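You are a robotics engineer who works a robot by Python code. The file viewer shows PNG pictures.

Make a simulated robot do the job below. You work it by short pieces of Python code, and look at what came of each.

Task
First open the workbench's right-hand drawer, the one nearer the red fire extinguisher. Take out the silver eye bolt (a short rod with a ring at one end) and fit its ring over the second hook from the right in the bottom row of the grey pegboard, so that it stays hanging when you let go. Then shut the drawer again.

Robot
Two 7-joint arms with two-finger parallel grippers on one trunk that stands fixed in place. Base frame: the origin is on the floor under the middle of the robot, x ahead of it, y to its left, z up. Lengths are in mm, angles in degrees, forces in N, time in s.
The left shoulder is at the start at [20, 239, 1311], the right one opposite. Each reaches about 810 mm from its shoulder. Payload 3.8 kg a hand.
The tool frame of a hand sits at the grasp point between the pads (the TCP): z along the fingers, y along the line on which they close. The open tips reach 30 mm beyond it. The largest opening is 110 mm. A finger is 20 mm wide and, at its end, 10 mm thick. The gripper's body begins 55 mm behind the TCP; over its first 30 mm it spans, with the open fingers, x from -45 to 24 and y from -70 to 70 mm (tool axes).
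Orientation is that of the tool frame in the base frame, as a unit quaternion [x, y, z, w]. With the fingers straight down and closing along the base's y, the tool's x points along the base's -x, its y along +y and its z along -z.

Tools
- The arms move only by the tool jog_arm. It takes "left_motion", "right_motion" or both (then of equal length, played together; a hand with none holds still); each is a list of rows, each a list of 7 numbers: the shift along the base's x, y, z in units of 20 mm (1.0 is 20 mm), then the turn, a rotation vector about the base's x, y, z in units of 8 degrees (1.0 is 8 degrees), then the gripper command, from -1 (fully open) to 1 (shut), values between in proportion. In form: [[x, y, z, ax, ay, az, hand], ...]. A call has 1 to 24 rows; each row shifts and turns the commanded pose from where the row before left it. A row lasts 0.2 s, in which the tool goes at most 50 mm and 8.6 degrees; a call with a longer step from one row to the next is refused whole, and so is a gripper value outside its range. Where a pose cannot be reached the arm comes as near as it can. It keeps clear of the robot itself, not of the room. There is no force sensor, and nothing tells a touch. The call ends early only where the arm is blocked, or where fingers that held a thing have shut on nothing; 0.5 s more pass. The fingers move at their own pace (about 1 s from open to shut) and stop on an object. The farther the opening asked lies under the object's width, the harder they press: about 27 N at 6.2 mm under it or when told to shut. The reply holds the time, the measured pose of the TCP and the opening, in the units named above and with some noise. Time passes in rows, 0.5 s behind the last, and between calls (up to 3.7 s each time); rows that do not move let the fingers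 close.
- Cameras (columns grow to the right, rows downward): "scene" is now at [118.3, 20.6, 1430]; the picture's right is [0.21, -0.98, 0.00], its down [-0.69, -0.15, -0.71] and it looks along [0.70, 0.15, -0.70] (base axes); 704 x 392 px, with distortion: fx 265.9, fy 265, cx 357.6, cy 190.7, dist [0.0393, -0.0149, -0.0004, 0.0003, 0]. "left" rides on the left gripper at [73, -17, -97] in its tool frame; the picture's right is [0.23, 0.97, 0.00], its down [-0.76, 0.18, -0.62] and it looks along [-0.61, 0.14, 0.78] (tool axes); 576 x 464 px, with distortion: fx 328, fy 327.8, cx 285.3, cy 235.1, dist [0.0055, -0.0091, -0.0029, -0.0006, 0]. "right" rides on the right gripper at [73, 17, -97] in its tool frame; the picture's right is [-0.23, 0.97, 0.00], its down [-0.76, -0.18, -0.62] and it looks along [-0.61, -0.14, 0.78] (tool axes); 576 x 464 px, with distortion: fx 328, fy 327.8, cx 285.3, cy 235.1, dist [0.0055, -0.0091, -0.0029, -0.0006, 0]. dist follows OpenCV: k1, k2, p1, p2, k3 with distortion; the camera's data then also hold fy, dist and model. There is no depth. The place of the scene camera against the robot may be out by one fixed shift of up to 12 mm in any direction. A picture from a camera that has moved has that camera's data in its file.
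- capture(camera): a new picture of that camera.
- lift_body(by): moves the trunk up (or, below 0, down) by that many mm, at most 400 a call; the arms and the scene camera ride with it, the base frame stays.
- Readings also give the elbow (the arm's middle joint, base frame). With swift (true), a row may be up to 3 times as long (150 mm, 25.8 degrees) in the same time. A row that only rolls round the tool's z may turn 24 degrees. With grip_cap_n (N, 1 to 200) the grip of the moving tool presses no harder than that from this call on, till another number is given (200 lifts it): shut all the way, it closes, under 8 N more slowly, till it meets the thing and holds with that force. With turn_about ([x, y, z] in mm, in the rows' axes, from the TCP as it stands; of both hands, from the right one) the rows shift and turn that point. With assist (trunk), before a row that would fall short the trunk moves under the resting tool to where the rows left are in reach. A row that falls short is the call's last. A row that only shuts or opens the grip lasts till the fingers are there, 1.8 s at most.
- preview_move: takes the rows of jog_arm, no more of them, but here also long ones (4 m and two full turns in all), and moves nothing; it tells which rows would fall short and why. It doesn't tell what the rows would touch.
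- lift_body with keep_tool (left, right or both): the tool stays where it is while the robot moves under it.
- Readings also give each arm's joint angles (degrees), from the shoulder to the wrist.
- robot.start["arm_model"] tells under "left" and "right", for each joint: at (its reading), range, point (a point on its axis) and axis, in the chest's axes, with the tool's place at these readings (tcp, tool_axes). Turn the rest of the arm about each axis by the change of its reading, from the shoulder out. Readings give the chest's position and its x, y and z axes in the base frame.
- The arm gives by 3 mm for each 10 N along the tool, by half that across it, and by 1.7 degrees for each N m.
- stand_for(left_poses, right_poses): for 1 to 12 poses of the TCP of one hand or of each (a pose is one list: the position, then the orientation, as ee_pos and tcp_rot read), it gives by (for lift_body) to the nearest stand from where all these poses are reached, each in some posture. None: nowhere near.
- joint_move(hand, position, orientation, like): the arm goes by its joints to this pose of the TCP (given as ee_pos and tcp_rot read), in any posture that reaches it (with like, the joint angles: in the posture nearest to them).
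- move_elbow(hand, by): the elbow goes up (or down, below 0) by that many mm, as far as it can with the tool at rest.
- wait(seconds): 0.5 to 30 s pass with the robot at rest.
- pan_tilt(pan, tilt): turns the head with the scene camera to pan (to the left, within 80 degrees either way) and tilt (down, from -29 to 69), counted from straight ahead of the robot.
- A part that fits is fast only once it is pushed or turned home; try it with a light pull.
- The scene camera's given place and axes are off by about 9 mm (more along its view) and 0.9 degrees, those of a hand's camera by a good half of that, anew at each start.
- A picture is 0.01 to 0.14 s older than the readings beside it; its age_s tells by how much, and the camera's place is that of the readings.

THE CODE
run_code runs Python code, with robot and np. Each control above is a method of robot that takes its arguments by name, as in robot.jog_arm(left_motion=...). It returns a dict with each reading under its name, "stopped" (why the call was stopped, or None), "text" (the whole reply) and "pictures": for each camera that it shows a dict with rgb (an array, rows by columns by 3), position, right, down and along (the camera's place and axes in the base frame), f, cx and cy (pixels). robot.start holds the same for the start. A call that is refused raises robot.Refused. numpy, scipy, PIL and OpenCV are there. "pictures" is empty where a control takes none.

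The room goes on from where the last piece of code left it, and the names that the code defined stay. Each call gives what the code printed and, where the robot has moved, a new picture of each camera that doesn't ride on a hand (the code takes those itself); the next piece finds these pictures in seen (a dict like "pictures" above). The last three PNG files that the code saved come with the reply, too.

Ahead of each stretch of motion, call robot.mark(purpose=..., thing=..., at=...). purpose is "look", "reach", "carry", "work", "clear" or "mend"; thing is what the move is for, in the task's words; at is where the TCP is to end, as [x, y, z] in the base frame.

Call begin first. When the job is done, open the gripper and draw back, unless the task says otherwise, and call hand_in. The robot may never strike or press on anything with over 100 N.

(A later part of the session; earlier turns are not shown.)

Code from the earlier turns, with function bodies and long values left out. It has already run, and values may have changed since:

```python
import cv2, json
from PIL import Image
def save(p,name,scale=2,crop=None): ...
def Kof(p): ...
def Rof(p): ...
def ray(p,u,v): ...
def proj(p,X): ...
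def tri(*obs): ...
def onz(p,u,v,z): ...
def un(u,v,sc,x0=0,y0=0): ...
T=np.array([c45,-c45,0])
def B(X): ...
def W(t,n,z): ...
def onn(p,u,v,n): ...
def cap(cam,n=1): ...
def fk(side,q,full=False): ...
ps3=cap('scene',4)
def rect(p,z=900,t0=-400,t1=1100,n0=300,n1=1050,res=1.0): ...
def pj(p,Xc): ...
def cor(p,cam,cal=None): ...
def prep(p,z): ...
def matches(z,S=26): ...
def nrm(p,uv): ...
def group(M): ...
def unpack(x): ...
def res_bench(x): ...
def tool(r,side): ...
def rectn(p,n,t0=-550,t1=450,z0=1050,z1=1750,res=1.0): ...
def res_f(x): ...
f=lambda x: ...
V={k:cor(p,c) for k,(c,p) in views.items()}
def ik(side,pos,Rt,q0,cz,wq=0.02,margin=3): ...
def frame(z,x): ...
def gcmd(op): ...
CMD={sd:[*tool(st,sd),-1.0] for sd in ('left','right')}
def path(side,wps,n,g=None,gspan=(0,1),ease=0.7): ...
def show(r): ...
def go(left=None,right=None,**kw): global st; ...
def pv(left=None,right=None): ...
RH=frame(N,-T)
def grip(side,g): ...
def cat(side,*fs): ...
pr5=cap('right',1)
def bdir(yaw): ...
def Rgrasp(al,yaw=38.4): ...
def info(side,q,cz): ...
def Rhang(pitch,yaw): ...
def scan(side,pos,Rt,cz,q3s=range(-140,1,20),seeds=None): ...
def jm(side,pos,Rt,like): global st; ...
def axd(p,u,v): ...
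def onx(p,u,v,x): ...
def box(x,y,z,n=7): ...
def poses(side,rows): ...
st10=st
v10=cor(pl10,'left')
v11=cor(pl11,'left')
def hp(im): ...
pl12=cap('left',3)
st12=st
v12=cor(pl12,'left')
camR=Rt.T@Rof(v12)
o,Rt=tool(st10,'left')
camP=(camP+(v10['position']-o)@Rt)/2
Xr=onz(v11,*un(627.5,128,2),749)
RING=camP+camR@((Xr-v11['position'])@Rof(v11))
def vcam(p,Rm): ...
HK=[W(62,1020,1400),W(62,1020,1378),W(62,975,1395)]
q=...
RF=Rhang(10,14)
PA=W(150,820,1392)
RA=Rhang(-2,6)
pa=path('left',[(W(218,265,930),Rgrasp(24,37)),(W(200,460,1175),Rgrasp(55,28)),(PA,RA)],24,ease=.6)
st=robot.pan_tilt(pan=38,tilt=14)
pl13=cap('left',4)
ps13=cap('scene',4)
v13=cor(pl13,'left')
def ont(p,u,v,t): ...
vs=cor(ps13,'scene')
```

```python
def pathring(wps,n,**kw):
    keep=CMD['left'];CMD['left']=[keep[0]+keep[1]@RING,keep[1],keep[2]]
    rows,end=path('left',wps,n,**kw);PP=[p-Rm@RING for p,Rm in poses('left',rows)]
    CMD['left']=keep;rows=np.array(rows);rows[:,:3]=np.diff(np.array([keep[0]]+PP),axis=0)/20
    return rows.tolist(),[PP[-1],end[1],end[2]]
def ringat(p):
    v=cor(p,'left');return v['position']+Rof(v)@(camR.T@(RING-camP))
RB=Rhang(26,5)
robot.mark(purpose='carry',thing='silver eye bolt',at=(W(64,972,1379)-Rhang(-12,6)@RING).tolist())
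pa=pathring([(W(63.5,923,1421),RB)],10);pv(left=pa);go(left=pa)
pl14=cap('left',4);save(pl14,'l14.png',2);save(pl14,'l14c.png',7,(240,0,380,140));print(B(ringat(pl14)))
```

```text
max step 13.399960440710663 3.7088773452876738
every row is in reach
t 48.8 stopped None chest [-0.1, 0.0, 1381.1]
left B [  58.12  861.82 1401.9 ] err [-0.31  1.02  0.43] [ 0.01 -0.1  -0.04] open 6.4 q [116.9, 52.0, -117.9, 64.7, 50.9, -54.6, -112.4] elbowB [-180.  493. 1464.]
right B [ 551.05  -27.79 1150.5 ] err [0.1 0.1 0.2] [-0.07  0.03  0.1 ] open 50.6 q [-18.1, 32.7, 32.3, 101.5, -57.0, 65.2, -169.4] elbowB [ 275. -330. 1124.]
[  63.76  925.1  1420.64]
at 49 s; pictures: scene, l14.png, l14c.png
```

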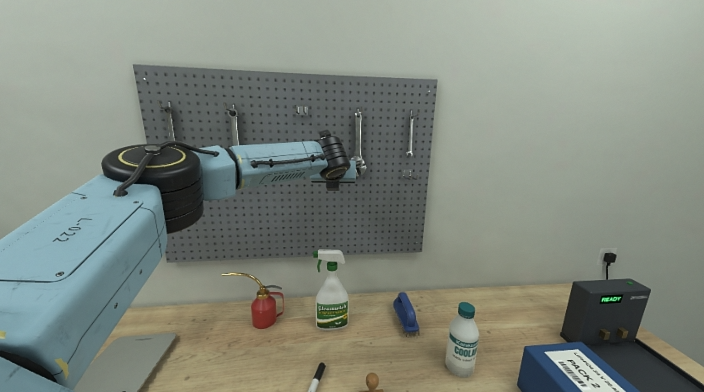

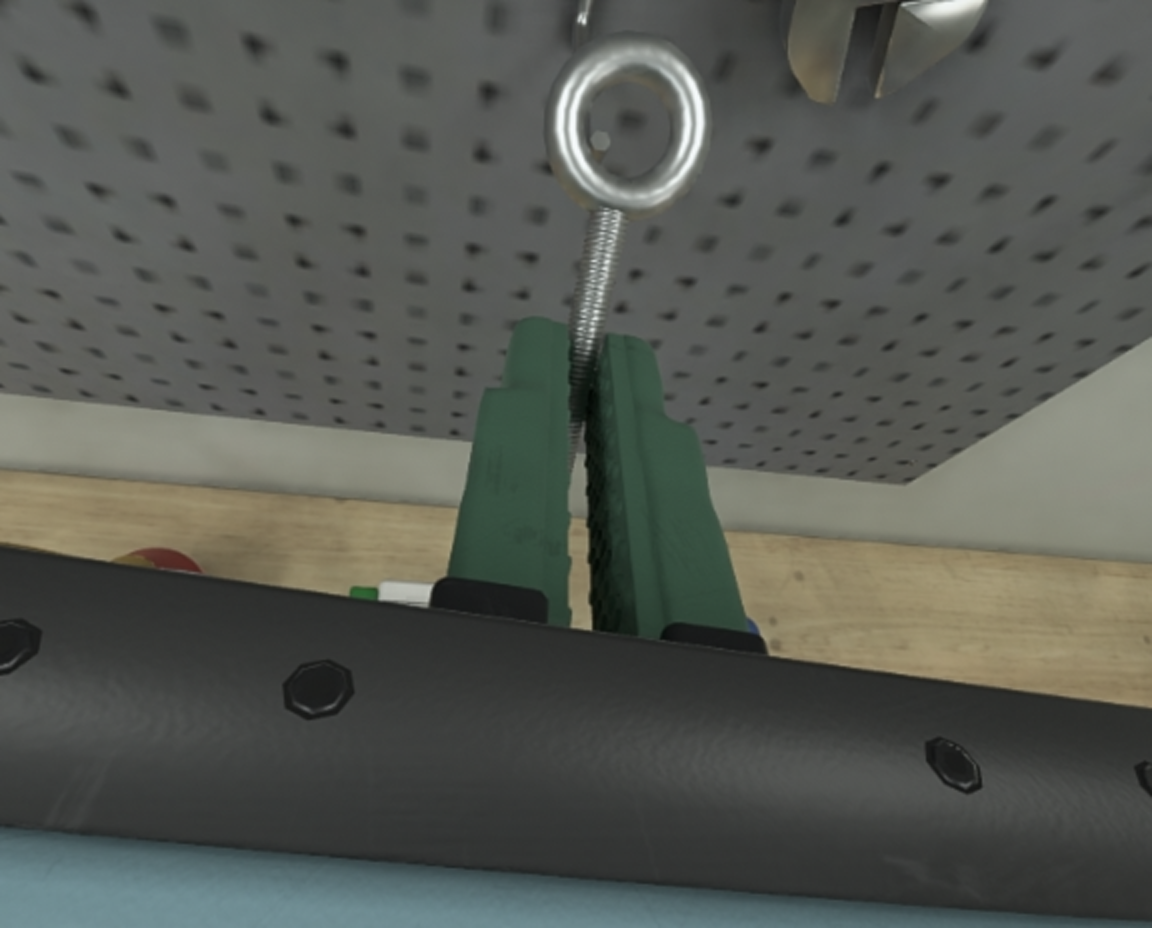

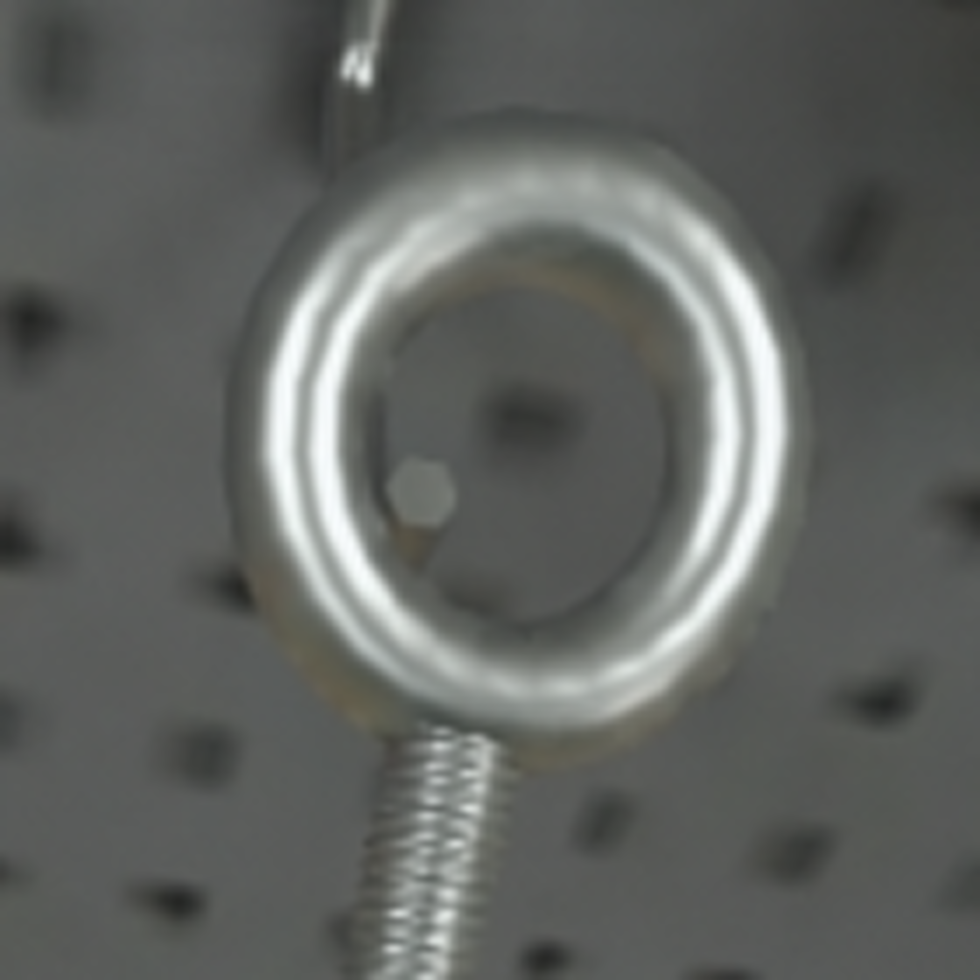

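```python
v14=cor(pl14,'left')
TIP,e=tri((v13,*un(213,412,12,100,35)),(v14,*un(421,492,7,240,0)));print('tip',B(TIP),e)
X,e=tri((v13,*un(572,455,12,100,35)),(v14,*un(358,68,7,240,0)));print('base',B(X),e)
X2,e=tri((v13,*un(498,194,2)),(v14,*un(833,103,2)));print('wrench',B(X2),e)
t_=TIP@T
BEND=ont(v13,*un(292,745,12,100,35),t_);BASE=onn(v13,*un(572,500,12,100,35),1018);print(B(BEND),B(BASE))
print((proj(v14,ringat(pl14))-[240,0]+.5)*7)
# ring outline in its own plane
ax=np.array([np.cos(np.radians(20)),0,np.sin(np.radians(20))]);ay=np.array([0,1.,0]);an=np.cross(ax,ay)
q=vcam(np.zeros(3),np.eye(3));q['rgb']=pl14['rgb']
a_,b_=np.meshgrid(np.arange(-20,20,.05),np.arange(20,-20,-.05));XX=RING+a_[...,None]*ay+b_[...,None]*ax
uv=pj(q,(XX-camP)@camR).astype(np.float32);im=cv2.remap(q['rgb'],uv[...,0],uv[...,1],cv2.INTER_CUBIC)
for rr in (8,16): cv2.circle(im,(400,400),rr*20,(255,0,0),1)
Image.fromarray(im).save('ring.png')
```

```text
tip [  63.29  945.46 1401.23] [0.2, 0.2]
base [  63.62 1022.12 1382.65] [0.2, 0.2]
wrench [ 143.04 1003.48 1385.23] [0.2, 0.2]
[  63.29  954.48 1383.21] [  64.52 1018.   1381.11]
[[518.   449.75]]
at 49 s; pictures: ring.png
```

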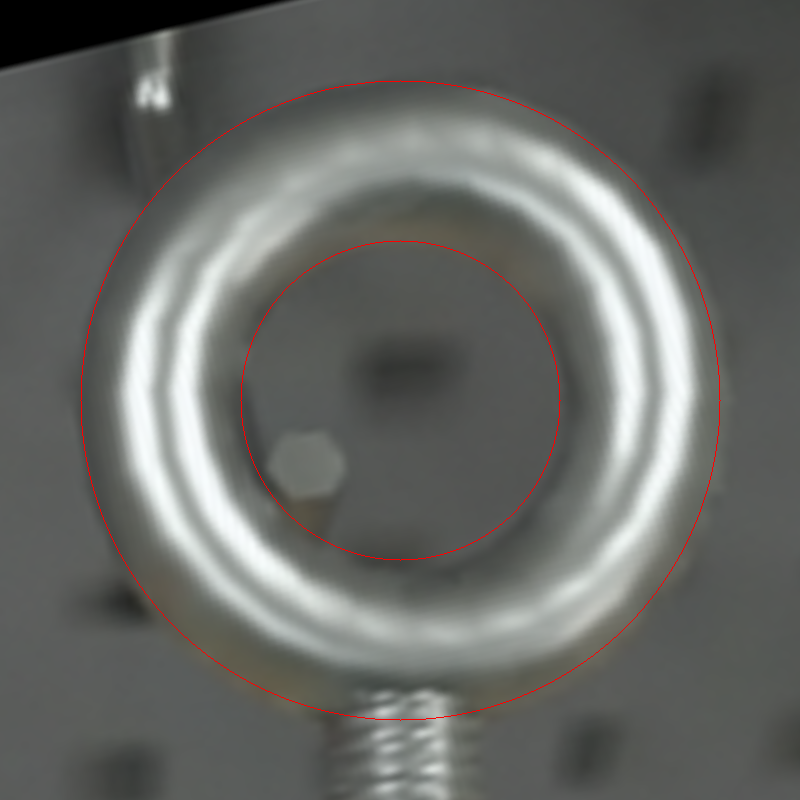

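```python
BASE=W(63.6,1022,1380)
HP=np.r_[np.linspace(TIP,BEND,25),np.linspace(BEND,BASE,70)]
th=np.linspace(0,2*np.pi,72)
BP=np.r_[RING+12*(np.outer(np.cos(th),ax)+np.outer(np.sin(th),ay)),RING-np.outer(np.linspace(12,70,30),ax)]
def clr(p,Rm): return np.linalg.norm((BP@Rm.T+p)[:,None]-HP[None],axis=2).min()-6.25
print([B(ringat(cap('left'))) for _ in range(3)])
pa=pathring([(TIP+W(-.2,-.6,0),Rhang(28,5))],5,ease=1.)
for p,Rm in poses('left',pa[0]): print(B(p+Rm@RING),round(clr(p,Rm),1))
go(left=pa)
pl15=cap('left',4);save(pl15,'l15c.png',7,(240,0,380,140));print(B(ringat(pl15)),(proj(cor(pl15,'left'),TIP)-[240,0]+.5)*7)
```

```text
[array([  63.76,  925.1 , 1420.64]), array([  63.76,  925.1 , 1420.64]), array([  63.76,  925.1 , 1420.64])]
[  63.46  924.98 1419.21] 22.3
[  63.35  931.18 1413.6 ] 14.9
[  63.24  936.68 1408.63] 9.2
[  63.13  942.88 1403.02] 5.4
[  63.09  944.86 1401.23] 5.3
t 50.2 stopped None chest [-0.1, 0.1, 1381.1]
left B [  59.18  882.54 1384.8 ] err [ 0.41 -0.42  0.94] [ 0.13 -0.09  0.03] open 6.4 q [113.0, 48.9, -116.8, 55.7, 55.6, -50.7, -117.4] elbowB [-159.  499. 1459.]
right B [ 550.84  -27.86 1150.5 ] err [-0.1  0.2  0.2] [-0.11 -0.04  0.03] open 50.6 q [-18.2, 32.7, 32.3, 101.5, -57.0, 65.2, -169.4] elbowB [ 275. -330. 1124.]
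[  63.46  946.01 1401.86] [[511.89 466.24]]
at 50 s; pictures: scene, l15c.png
```

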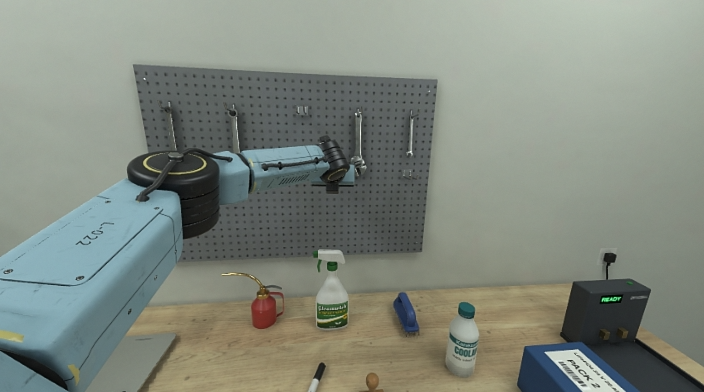

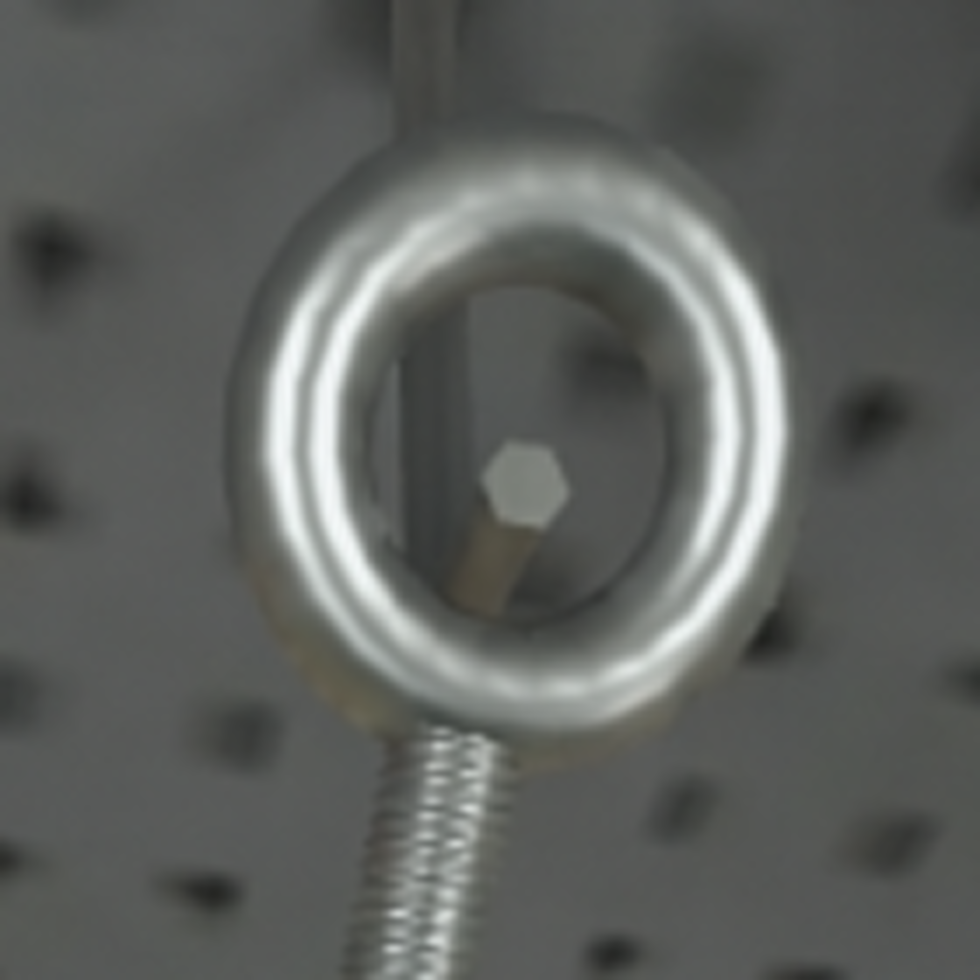

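```python
v15=cor(pl15,'left')
TIP2,e=tri((v13,*un(213,412,12,100,35)),(v15,*un(526,486,7,240,0)));print('tip',B(TIP2),e)
o_,d_=ray(v15,*un(526,486,7,240,0));TIP3=o_+d_*((TIP2-o_)@d_);print(B(TIP3))
for a in [(440,450),(425,20)]: print(B(onz(v15,*un(*a,7,240,0),1382)))
sh=W(.6,-.9,-.5)
HP=np.r_[np.linspace(TIP,BEND,25),np.linspace(BEND,BASE,70)]+sh
off=W(-.3,-1.0,-.3)  # measured ring minus commanded
wp=[(W(63.9,948.5,1393),Rhang(27,5)),(W(63.9,953.5,1386),Rhang(17,5)),(W(63.9,961,1383),Rhang(4,5)),(W(63.9,971,1381.5),Rhang(-6,6)),(W(63.9,976,1378.5),Rhang(-11,6))]
pa=pathring([(p+off,Rm) for p,Rm in wp],20,ease=.6)
q=st['left_joint angles']
for p,Rm in poses('left',pa[0]):
    q,e=ik('left',p,Rm,q,1381);print(B(p+Rm@RING-off),round(clr(p-off,Rm),1),q.round(),round(e,1))
pv(left=pa)
```

```text
tip [  63.81  943.34 1401.72] [0.1, 0.1]
[  63.91  943.39 1401.82]
[  64.34  969.89 1382.  ]
[  63.47 1014.09 1382.  ]
[  63.74  947.49 1395.96] 4.8 [ 112.   49. -117.   56.   55.  -50. -116.] 0.0
[  63.9   948.82 1392.45] 5.1 [ 112.   49. -117.   56.   53.  -49. -114.] 0.0
[  63.9   949.9  1390.59] 4.9 [ 111.   49. -118.   57.   50.  -48. -112.] 0.0
[  63.9   950.94 1388.83] 4.6 [ 111.   50. -118.   58.   47.  -47. -109.] 0.0
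[  63.9   951.86 1387.46] 4.2 [ 110.   50. -118.   59.   42.  -46. -105.] 0.0
[  63.9   952.84 1386.47] 3.7 [ 109.   51. -119.   59.   37.  -46. -100.] 0.0
[  63.9   954.13 1385.59] 3.2 [ 108.   51. -119.   60.   32.  -45.  -96.] 0.0
[  63.9   955.42 1384.88] 2.9 [ 106.   51. -119.   60.   28.  -45.  -92.] 0.0
[  63.9   956.66 1384.32] 3.0 [ 105.   51. -119.   59.   23.  -44.  -88.] 0.0
[  63.9   957.91 1383.86] 3.2 [ 104.   51. -118.   59.   19.  -44.  -84.] 0.0
[  63.9   959.27 1383.45] 3.7 [ 102.   50. -118.   58.   14.  -44.  -80.] 0.0
[  63.9   960.87 1383.03] 4.2 [ 101.   50. -118.   57.   10.  -44.  -77.] 0.0
[  63.9   962.95 1382.66] 4.7 [  99.   49. -118.   55.    5.  -43.  -72.] 0.0
[  63.9   965.53 1382.36] 5.0 [  97.   48. -117.   52.    1.  -43.  -68.] 0.0
[  63.9   968.25 1382.03] 5.3 [  96.   47. -117.   49.   -4.  -42.  -63.] 0.0
[  63.9   970.68 1381.58] 5.2 [  94.   46. -117.   46.   -8.  -42.  -59.] 0.0
[  63.9   972.61 1380.84] 4.6 [  92.   44. -117.   43.  -12.  -41.  -55.] 0.0
[  63.9   974.09 1379.91] 3.8 [  91.   43. -117.   40.  -14.  -41.  -52.] 0.0
[  63.9   975.16 1379.13] 3.1 [  90.   42. -117.   38.  -16.  -41.  -50.] 0.0
[  63.9  976.  1378.5] 2.5 [  89.   41. -118.   35.  -18.  -41.  -48.] 0.0
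max step 6.425706174357807 2.5762147877737687
every row is in reach
at 50 s; pictures: scene
```

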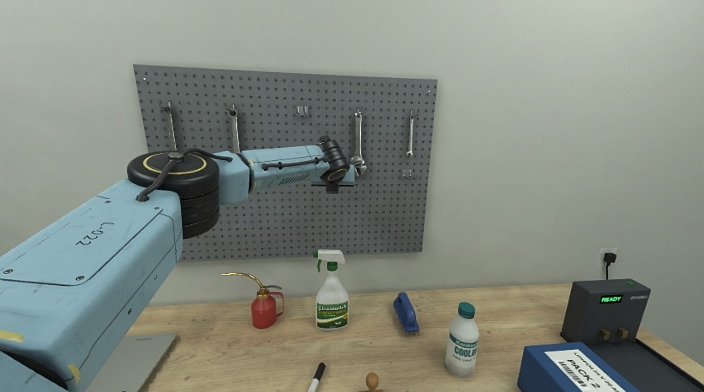

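```python
HP=np.r_[np.linspace(TIP,BEND,25),np.linspace(BEND,BASE,70)]+W(.6,-1.6,.1)
wp=[(W(63.9,948,1393.5),Rhang(26,5)),(W(63.9,953.3,1386),Rhang(17,5)),(W(63.9,962,1383),Rhang(8,5))]
pa=pathring([(p+off,Rm) for p,Rm in wp],12,ease=.8)
for p,Rm in poses('left',pa[0]): print(B(p+Rm@RING-off),round(clr(p-off,Rm),1))
go(left=pa)
pl16=cap('left',3);save(pl16,'l16c.png',7,(240,0,380,140));print(B(ringat(pl16)),(proj(cor(pl16,'left'),HP[[0,24]])-[240,0]+.5)*7)
```

```text
[  63.54  946.4  1399.32] 3.9
[  63.86  947.61 1394.55] 4.9
[  63.9   949.07 1391.41] 4.9
[  63.9   950.38 1389.04] 4.6
[  63.9  951.5 1387.5] 4.1
[  63.9   952.62 1386.48] 3.7
[  63.9   954.05 1385.53] 3.3
[  63.9   955.96 1384.55] 3.2
[  63.9   958.2  1383.71] 3.6
[  63.9   960.23 1383.22] 4.2
[  63.9   961.47 1383.05] 4.4
[  63.9  962.  1383. ] 4.4
t 52.9 stopped None chest [0.0, 0.0, 1381.1]
left B [  59.75  908.   1344.1 ] err [-0.39 -0.11 -0.92] [0.2  0.1  0.04] open 6.4 q [102.8, 49.9, -118.1, 57.2, 17.6, -43.2, -83.3] elbowB [-160.  504. 1416.]
right B [ 551.05  -27.79 1150.5 ] err [0.1 0.1 0.2] [-0.11 -0.04  0.03] open 50.6 q [-18.2, 32.7, 32.3, 101.5, -57.0, 65.2, -169.4] elbowB [ 275. -330. 1124.]
[  64.52  961.78 1382.5 ] [[672.5  155.12]
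 [530.67 497.34]]
at 53 s; pictures: scene, l16c.png
```

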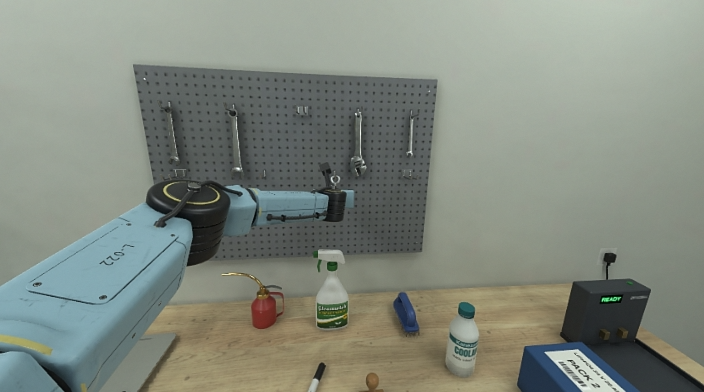

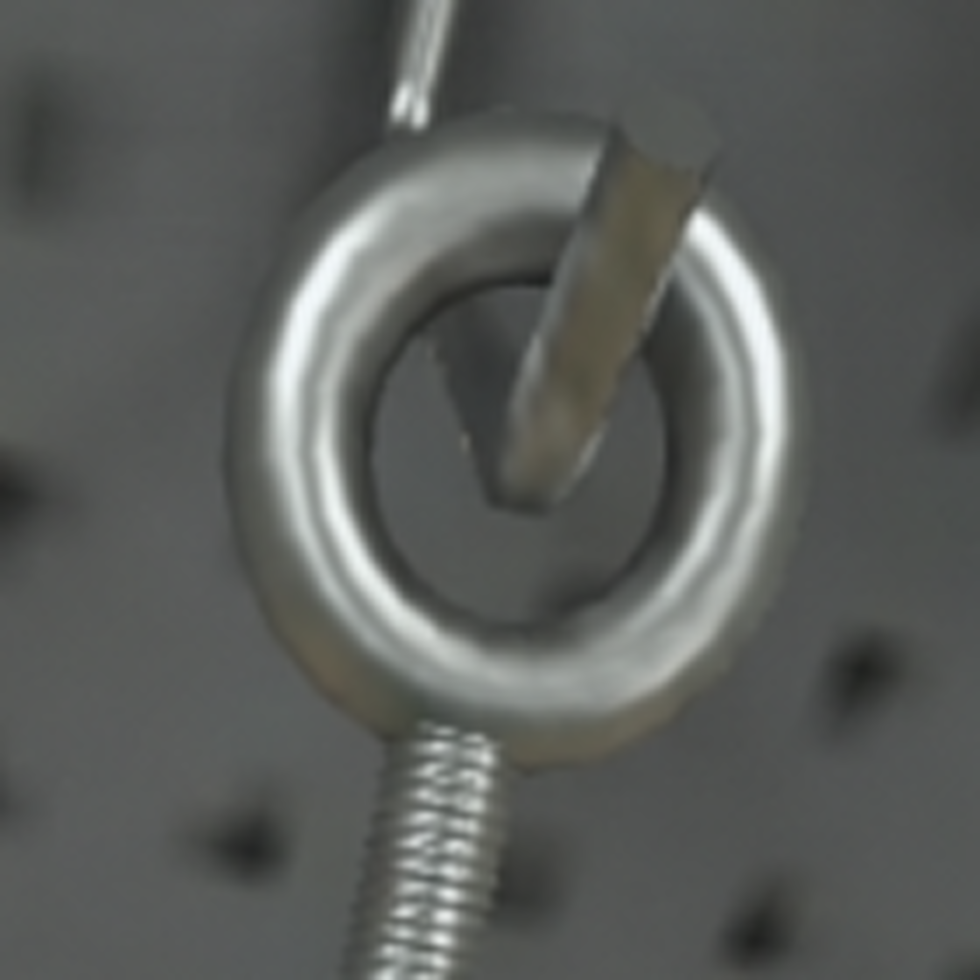

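```python
off=W(-.5,0,.3)
wp=[(W(64,972,1382.5),Rhang(-4,6)),(W(64,979,1378.2),Rhang(-11,6))]
pa=pathring([(p+off,Rm) for p,Rm in wp],8,ease=.9);pv(left=pa)
go(left=pa)
pl17=cap('left',3);save(pl17,'l17c.png',5,(210,0,410,220));print(B(ringat(pl17)))
```

```text
max step 7.535373961165309 3.4049953791350083
every row is in reach
t 54.8 stopped None chest [-0.2, 0.0, 1381.1]
left B [  60.6   940.38 1324.7 ] err [-0.72 -0.84 -0.99] [0.19 0.13 0.03] open 6.4 q [88.0, 40.3, -115.9, 33.0, -18.9, -39.2, -47.6] elbowB [-100.  502. 1357.]
right B [ 550.91  -27.93 1150.5 ] err [-0.1  0.1  0.2] [-0.11 -0.04  0.03] open 50.6 q [-18.2, 32.7, 32.3, 101.5, -57.0, 65.2, -169.4] elbowB [ 275. -330. 1124.]
[  63.07  978.42 1377.72]
at 55 s; pictures: scene, l17c.png
```

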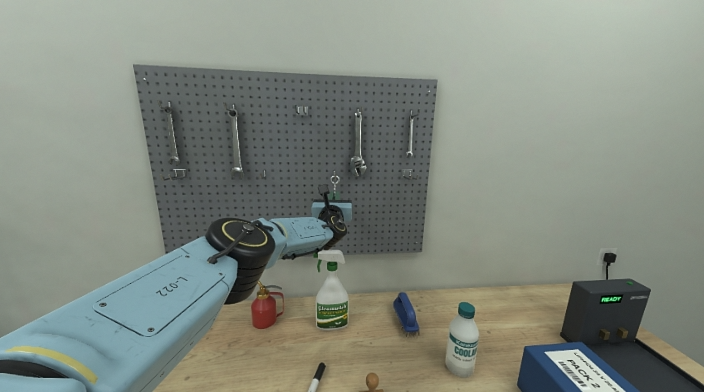

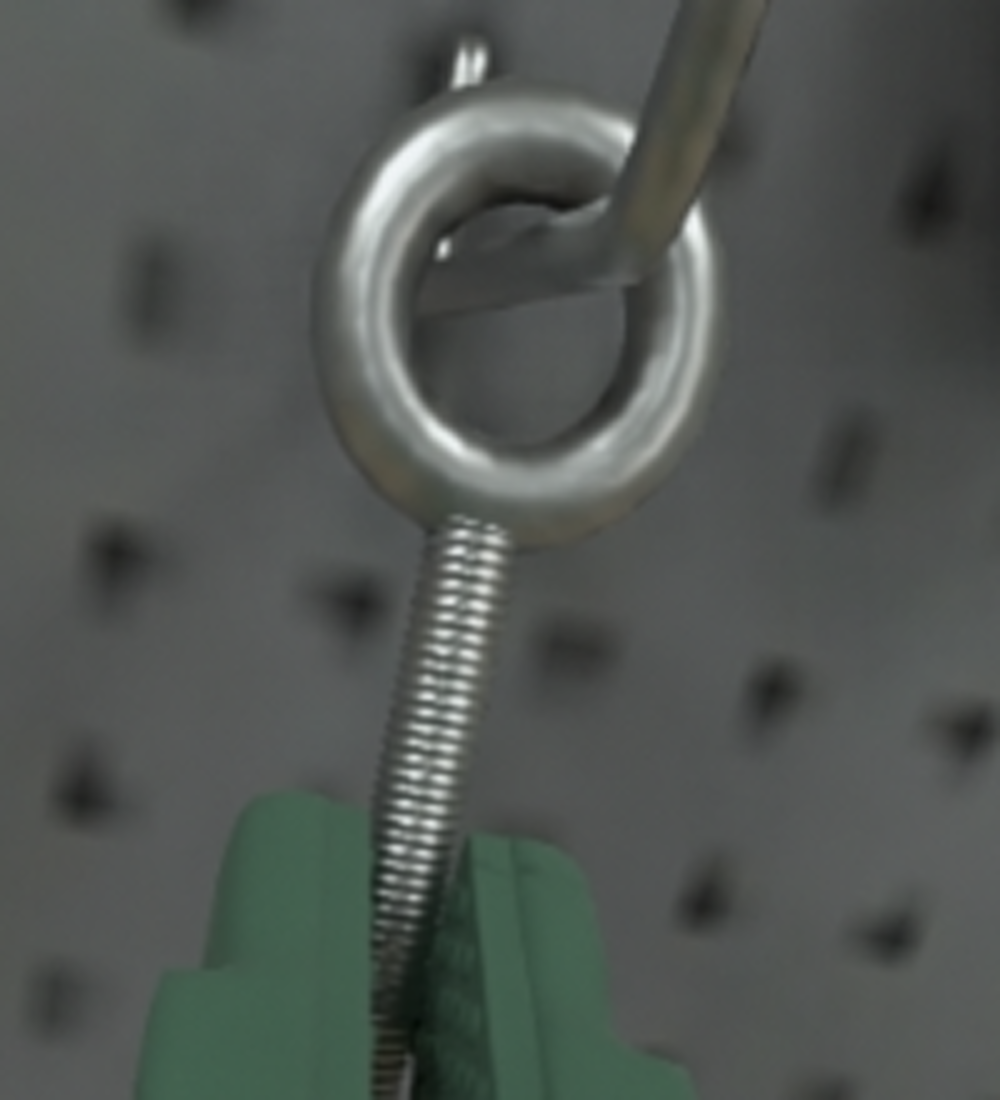

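```python
PE=W(50,730,1345)
robot.mark(purpose='clear',thing='silver eye bolt',at=PE.tolist())
p0=CMD['left'][0]
pa=cat('left',lambda:grip('left',gcmd(36)),lambda:path('left',[(p0-60*bdir(5),None),(PE,Rhang(0,6))],10,-1,(.25,.9)));pv(left=pa)
go(left=pa)
pl18=cap('left',2);save(pl18,'l18.png',1.5);ps18=cap('scene',3);save(ps18,'s18.png',8,(280,130,430,230))
```

```text
max step 28.27663065525375 2.0270893417234754
every row is in reach
t 58.0 stopped None chest [0.4, -0.2, 1379.8]
left B [  50.42  729.66 1344.3 ] err [ 0.06 -0.53 -0.7 ] [ 0.15  0.05 -0.18] open 110.2 q [105.2, 68.3, -115.1, 110.0, -0.8, -79.4, -77.7] elbowB [-262.  487. 1408.]
right B [ 550.91  -27.79 1150.5 ] err [0.  0.2 0.2] [-0.14 -0.12  0.1 ] open 50.6 q [-18.3, 32.9, 32.1, 101.4, -56.7, 65.0, -169.6] elbowB [ 276. -329. 1124.]
at 58 s; pictures: scene, l18.png, s18.png
```

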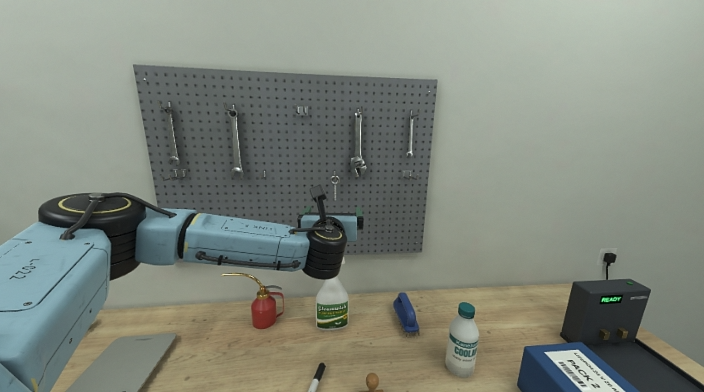

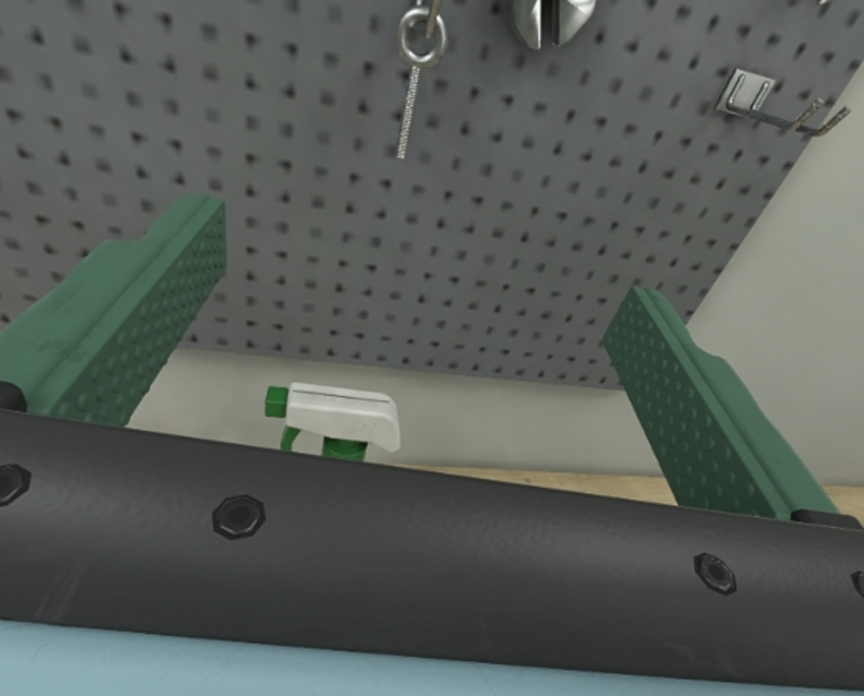

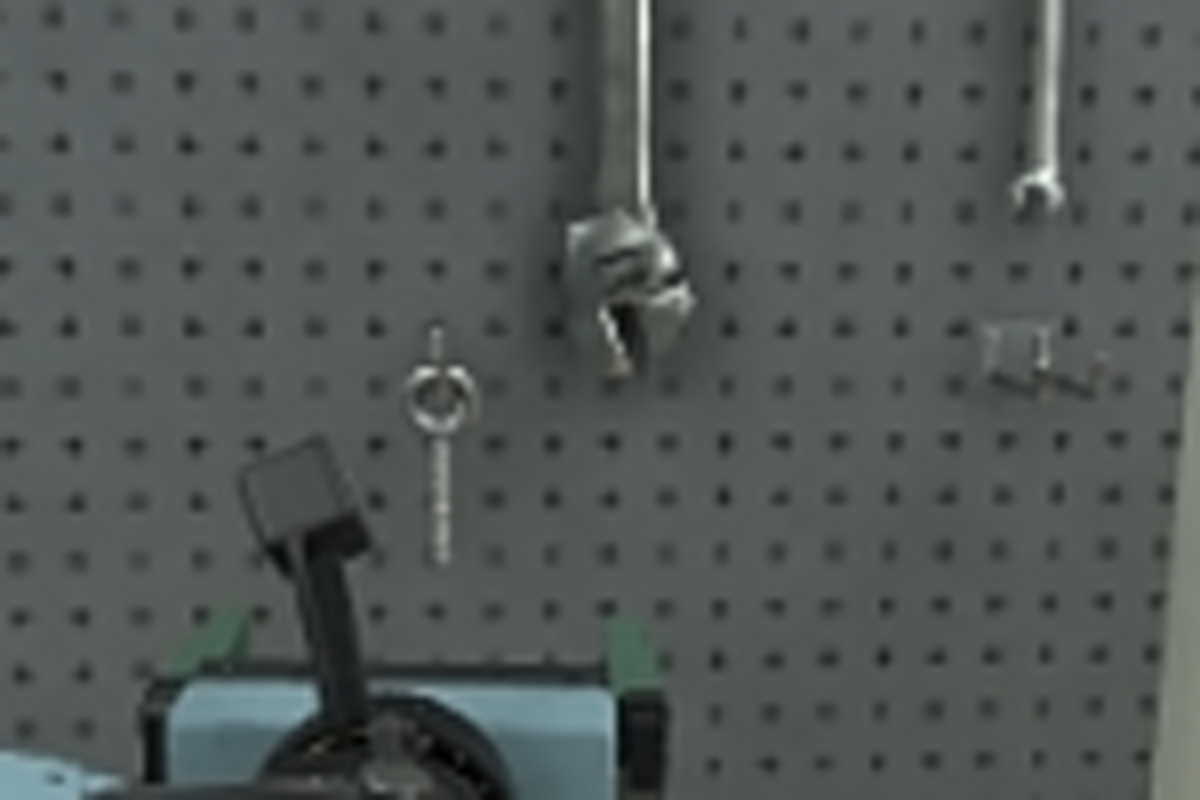

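```python
robot.mark(purpose='look',thing='right-hand drawer',at=st['right_ee_pos'])
st=robot.pan_tilt(pan=-5,tilt=45)
ps19=cap('scene',2);v19=cor(ps19,'scene');im=cv2.resize(ps19['rgb'],None,fx=2.5,fy=2.5,interpolation=cv2.INTER_CUBIC)
for u,w in (proj(v19,[W(111,70,855),W(550,29,800),W(990,68,855)])+.5)*2.5: cv2.circle(im,(int(u),int(w)),5,(255,0,0),1)
Image.fromarray(im).save('s19.png')
q=st['left_joint angles']
for cz in (1300,1200,1100,1030):
    q,e=ik('left',*CMD['left'][:2],q,cz);print(cz,*info('left',q,cz))
```

```text
1300 q [ 114.   68. -111.  110.    8.  -79.  -89.] elbow [-263.  484. 1348.] wrist [  30.  541. 1345.]
1200 q [ 123.   65. -105.  104.   19.  -78. -101.] elbow [-255.  480. 1280.] wrist [  30.  541. 1345.]
1100 q [ 131.   59. -101.   93.   28.  -76. -113.] elbow [-233.  473. 1221.] wrist [  30.  541. 1345.]
1030 q [ 135.   52.  -99.   81.   34.  -75. -122.] elbow [-209.  463. 1183.] wrist [  30.  541. 1345.]
at 59 s; pictures: scene, s19.png
```

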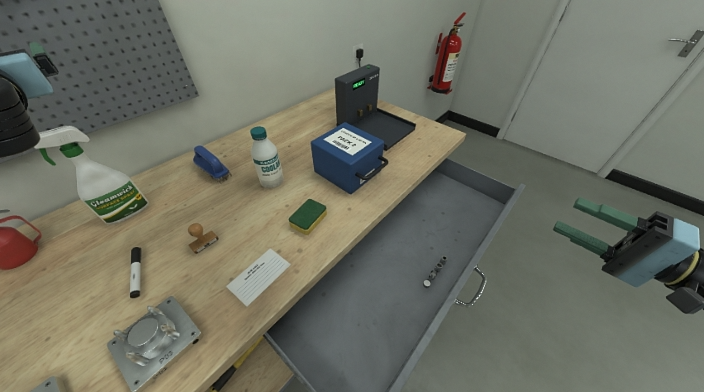

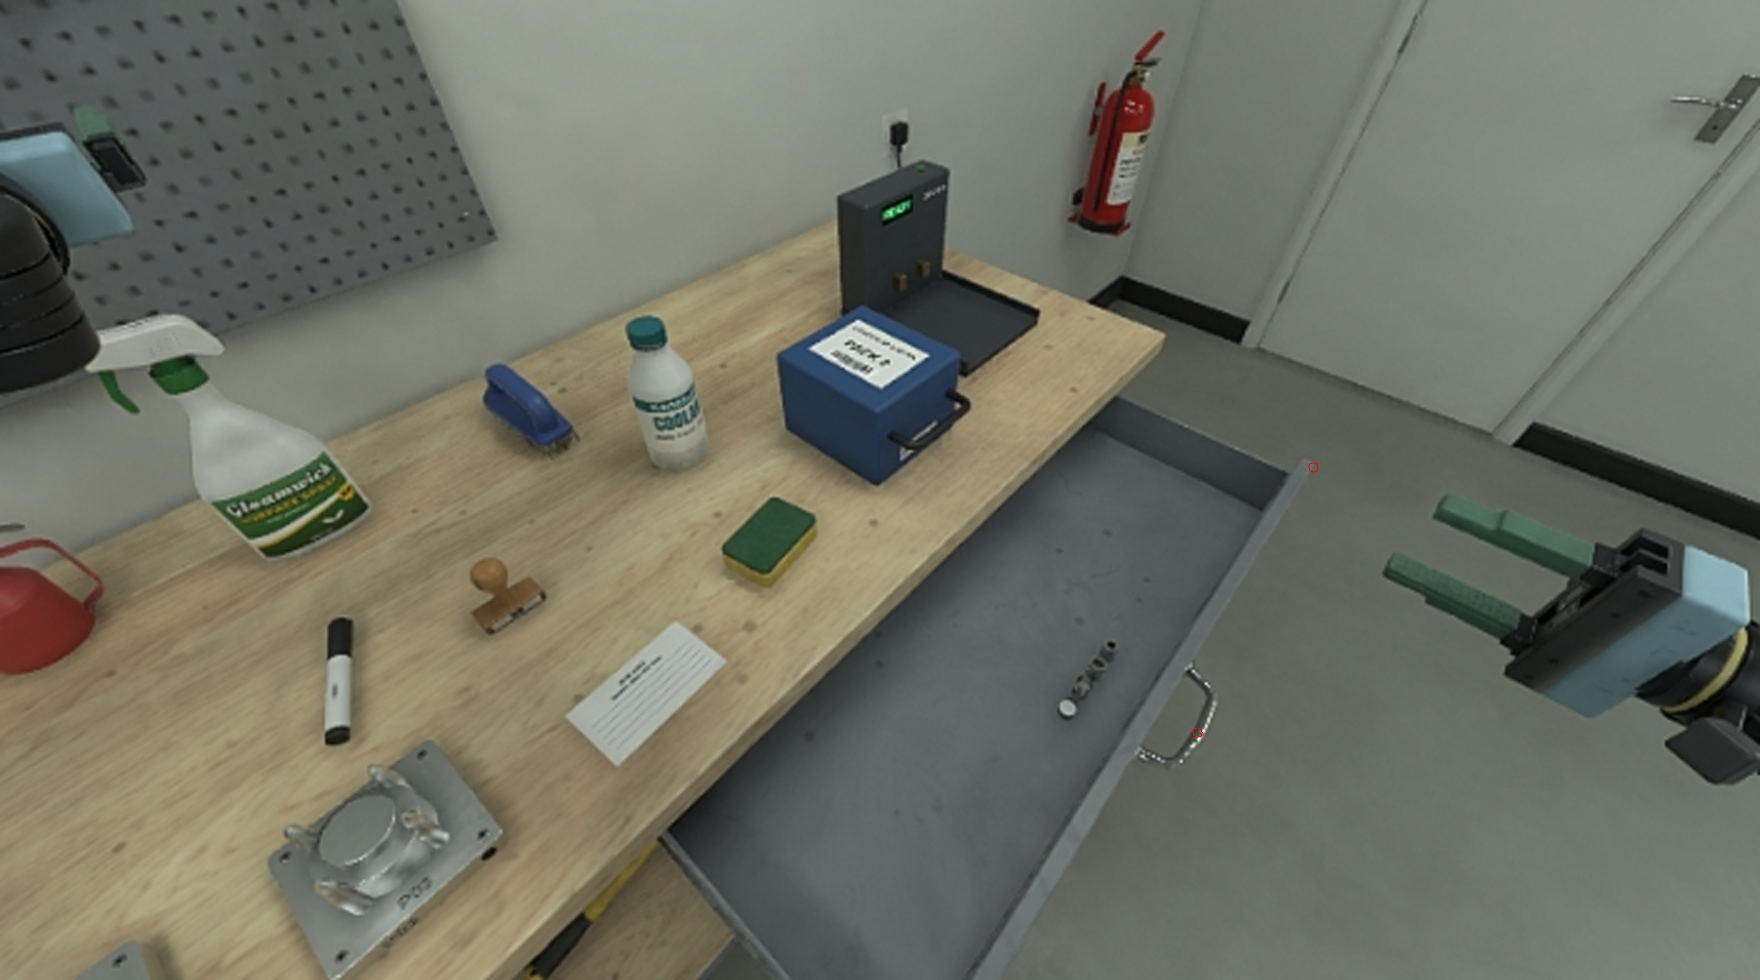

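```python
robot.mark(purpose='reach',thing='right-hand drawer handle',at=W(550,23,799.5).tolist())
st=robot.lift_body(by=-350,keep_tool='left')
CMD['right'][0]=np.array(st['right_ee_pos']);show(st)
pr20=cap('right',2);save(pr20,'r20.png',1.5)
pv(right=path('right',[(W(550,23,799.5),RH),(W(550,361,799.5),RH)],20))
```

```text
t 65.1 stopped None chest [-0.5, -0.8, 1030.6]
left B [  50.06  731.29 1344.5 ] err [ 0.96  0.87 -0.5 ] [ 0.08  0.03 -0.26] open 110.2 q [136.3, 52.1, -100.9, 80.7, 34.6, -73.8, -121.2] elbowB [-210.  461. 1187.]
right B [551.05 -27.08 799.6 ] err [0. 0. 0.] [-0.14 -0.12  0.1 ] open 50.6 q [-18.3, 32.9, 32.1, 101.4, -56.7, 65.0, -169.6] elbowB [ 274. -327.  770.]
max step 26.23210893493862 0.0
every row is in reach
at 65 s; pictures: scene, r20.png
```

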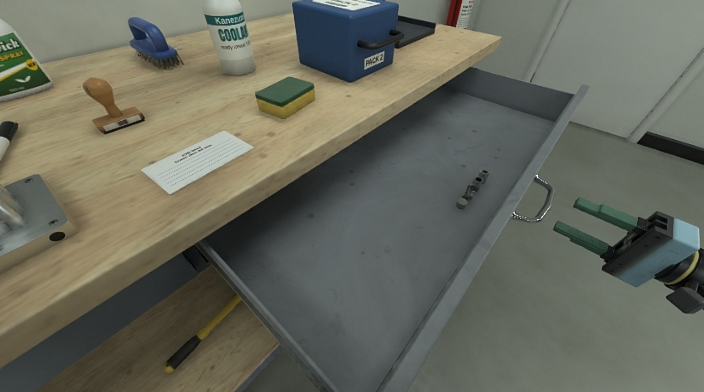

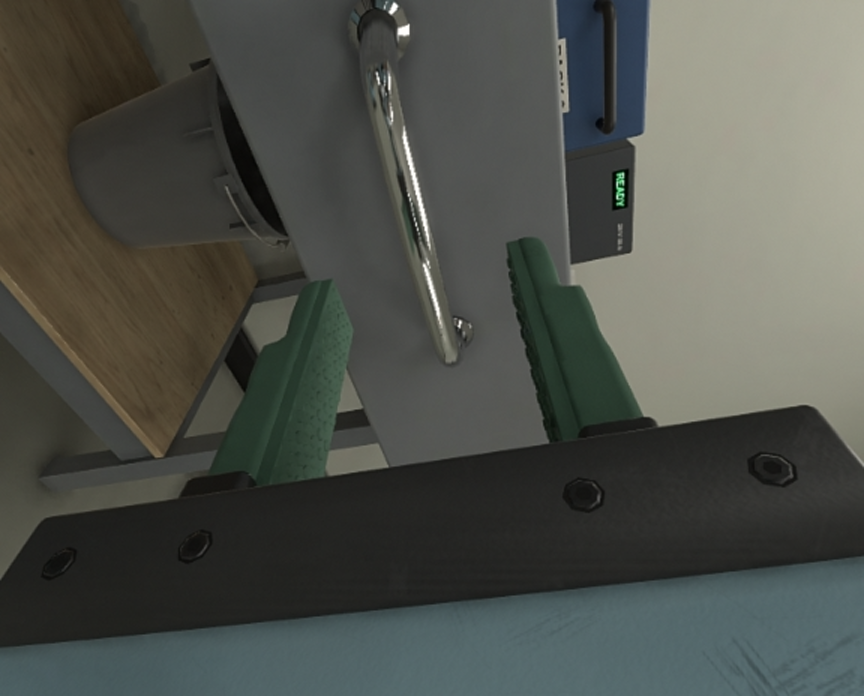

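```python
go(right=cat('right',lambda:path('right',[(W(550,23.5,799.3),RH)],4),lambda:grip('right',1)))
ng=B(st['right_ee_pos'])[1];ne=ng+335+3.5
robot.mark(purpose='work',thing='right-hand drawer',at=W(550,ne,799.5).tolist())
go(right=path('right',[(W(550.3,ne,799.5),RH)],18,ease=1.))
pr21=cap('right',2);ps21=cap('scene',2)
Image.fromarray(cv2.resize(np.hstack([pr5['rgb'],pr21['rgb']]),None,fx=1.5,fy=1.5,interpolation=cv2.INTER_CUBIC)).save('cmp.png')
print(B(pr5['position']),B(pr21['position']))
```

```text
t 67.0 stopped None chest [-0.4, -0.9, 1030.6]
left B [  49.92  730.3  1344.4 ] err [ 0.16  0.27 -0.6 ] [ 0.15  0.05 -0.18] open 110.2 q [136.2, 52.2, -100.9, 80.8, 34.5, -73.8, -121.1] elbowB [-212.  461. 1187.]
right B [549.99  22.63 797.8 ] err [-0.63 -0.61 -1.5 ] [-0.11 -0.04  0.03] open 11.1 q [-13.1, 32.2, 24.7, 102.6, -61.5, 59.1, -167.2] elbowB [ 288. -308.  766.]
t 70.7 stopped None chest [-1.2, 0.1, 1030.7]
left B [  49.36  729.59 1345.9 ] err [-0.74  0.17  0.9 ] [ 0.28 -0.07 -0.11] open 110.2 q [136.2, 52.2, -100.9, 80.8, 34.5, -73.8, -121.1] elbowB [-212.  461. 1187.]
right B [548.93 357.73 798.7 ] err [-3.38 -1.43 -0.8 ] [-0.03 -0.07  0.36] open 11.1 q [31.9, 12.3, -12.7, 70.0, -84.8, 38.7, -164.8] elbowB [362. -65. 777.]
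[478.  260.5 814.8] [476.45 258.8  814.9 ]
at 71 s; pictures: scene, cmp.png
```

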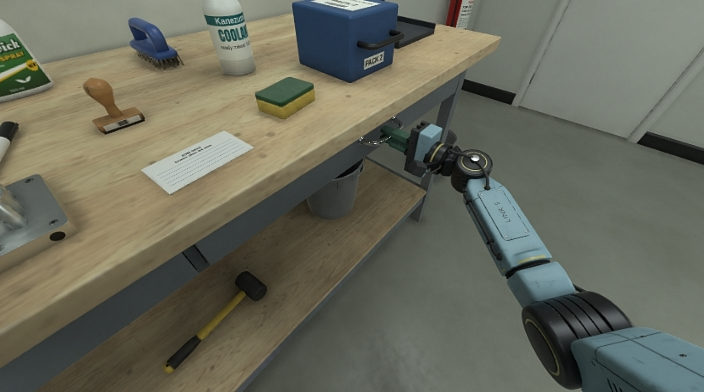

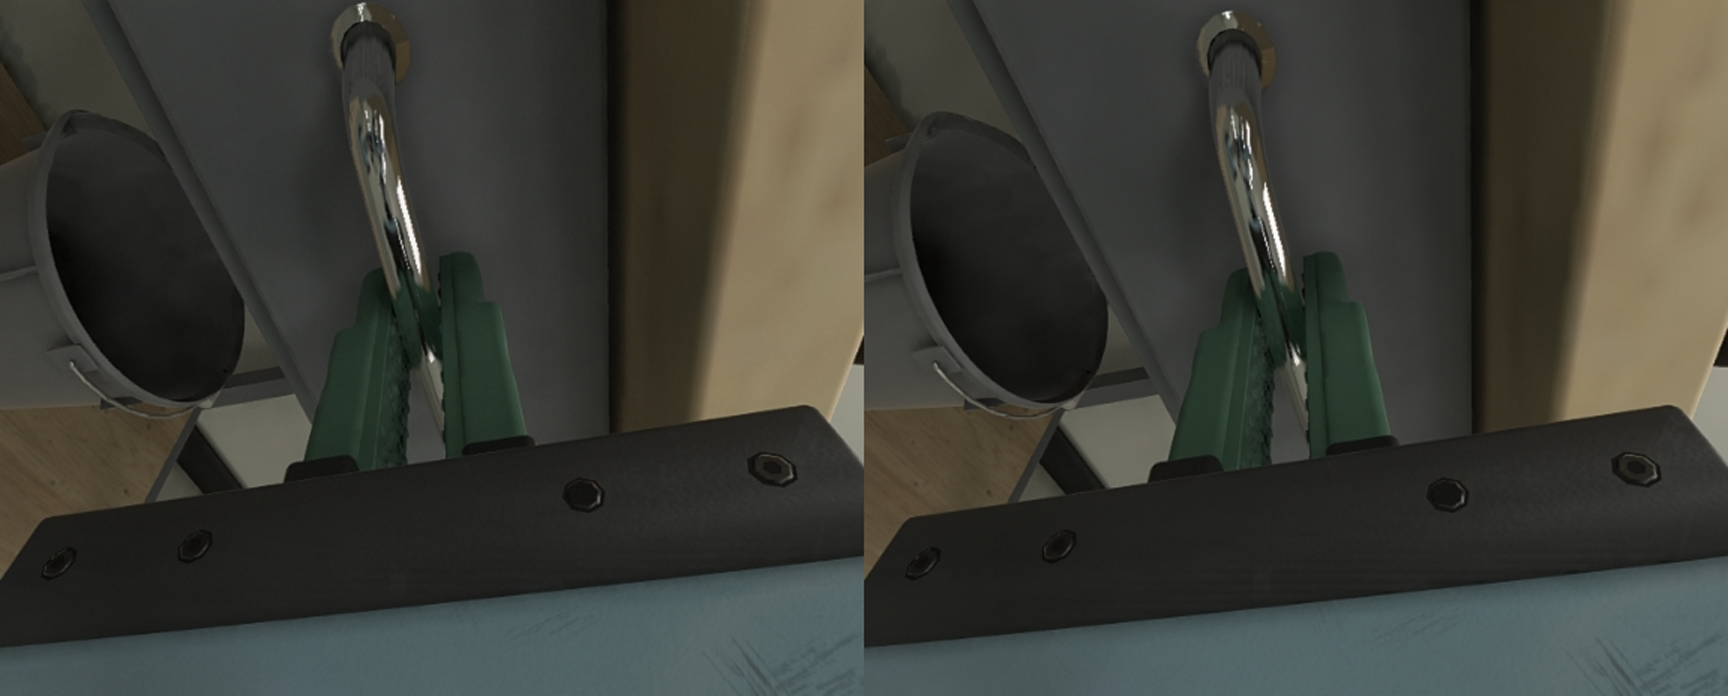

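```python
robot.mark(purpose='clear',thing='right-hand drawer handle',at=W(550,220,800).tolist())
go(right=cat('right',lambda:grip('right',gcmd(50)),lambda:path('right',[(W(550,220,800),RH)],8,-1,(.625,1))))
ps22=cap('scene',3);pl22=cap('left',3);pr22=cap('right',2);save(pl22,'l22.png',1.5)
v22=cor(ps22,'scene')
Image.fromarray(np.vstack([rect(p,800,50,700,300,460,.5)[0] for p in (cor(ps3,'scene'),v22)])).save('cmp.png')
Image.fromarray(np.vstack([rect(p,900,0,1100,330,1050,1.5)[0] for p in (cor(ps3,'scene'),v22)])).save('cmp2.png')
```

```text
t 73.3 stopped None chest [-0.6, -1.0, 1030.4]
left B [  50.06  730.44 1345.4 ] err [0.36 0.27 0.4 ] [ 0.08  0.03 -0.26] open 110.2 q [136.2, 52.1, -100.8, 80.6, 34.5, -73.8, -121.2] elbowB [-211.  463. 1187.]
right B [549.42 219.91 800.2 ] err [-0.47  0.35  0.2 ] [-0.27  0.2   0.21] open 109.9 q [13.2, 25.5, -3.1, 92.8, -79.9, 43.3, -158.5] elbowB [ 347. -186.  757.]
at 73 s; pictures: scene, l22.png, cmp.png, cmp2.png
```

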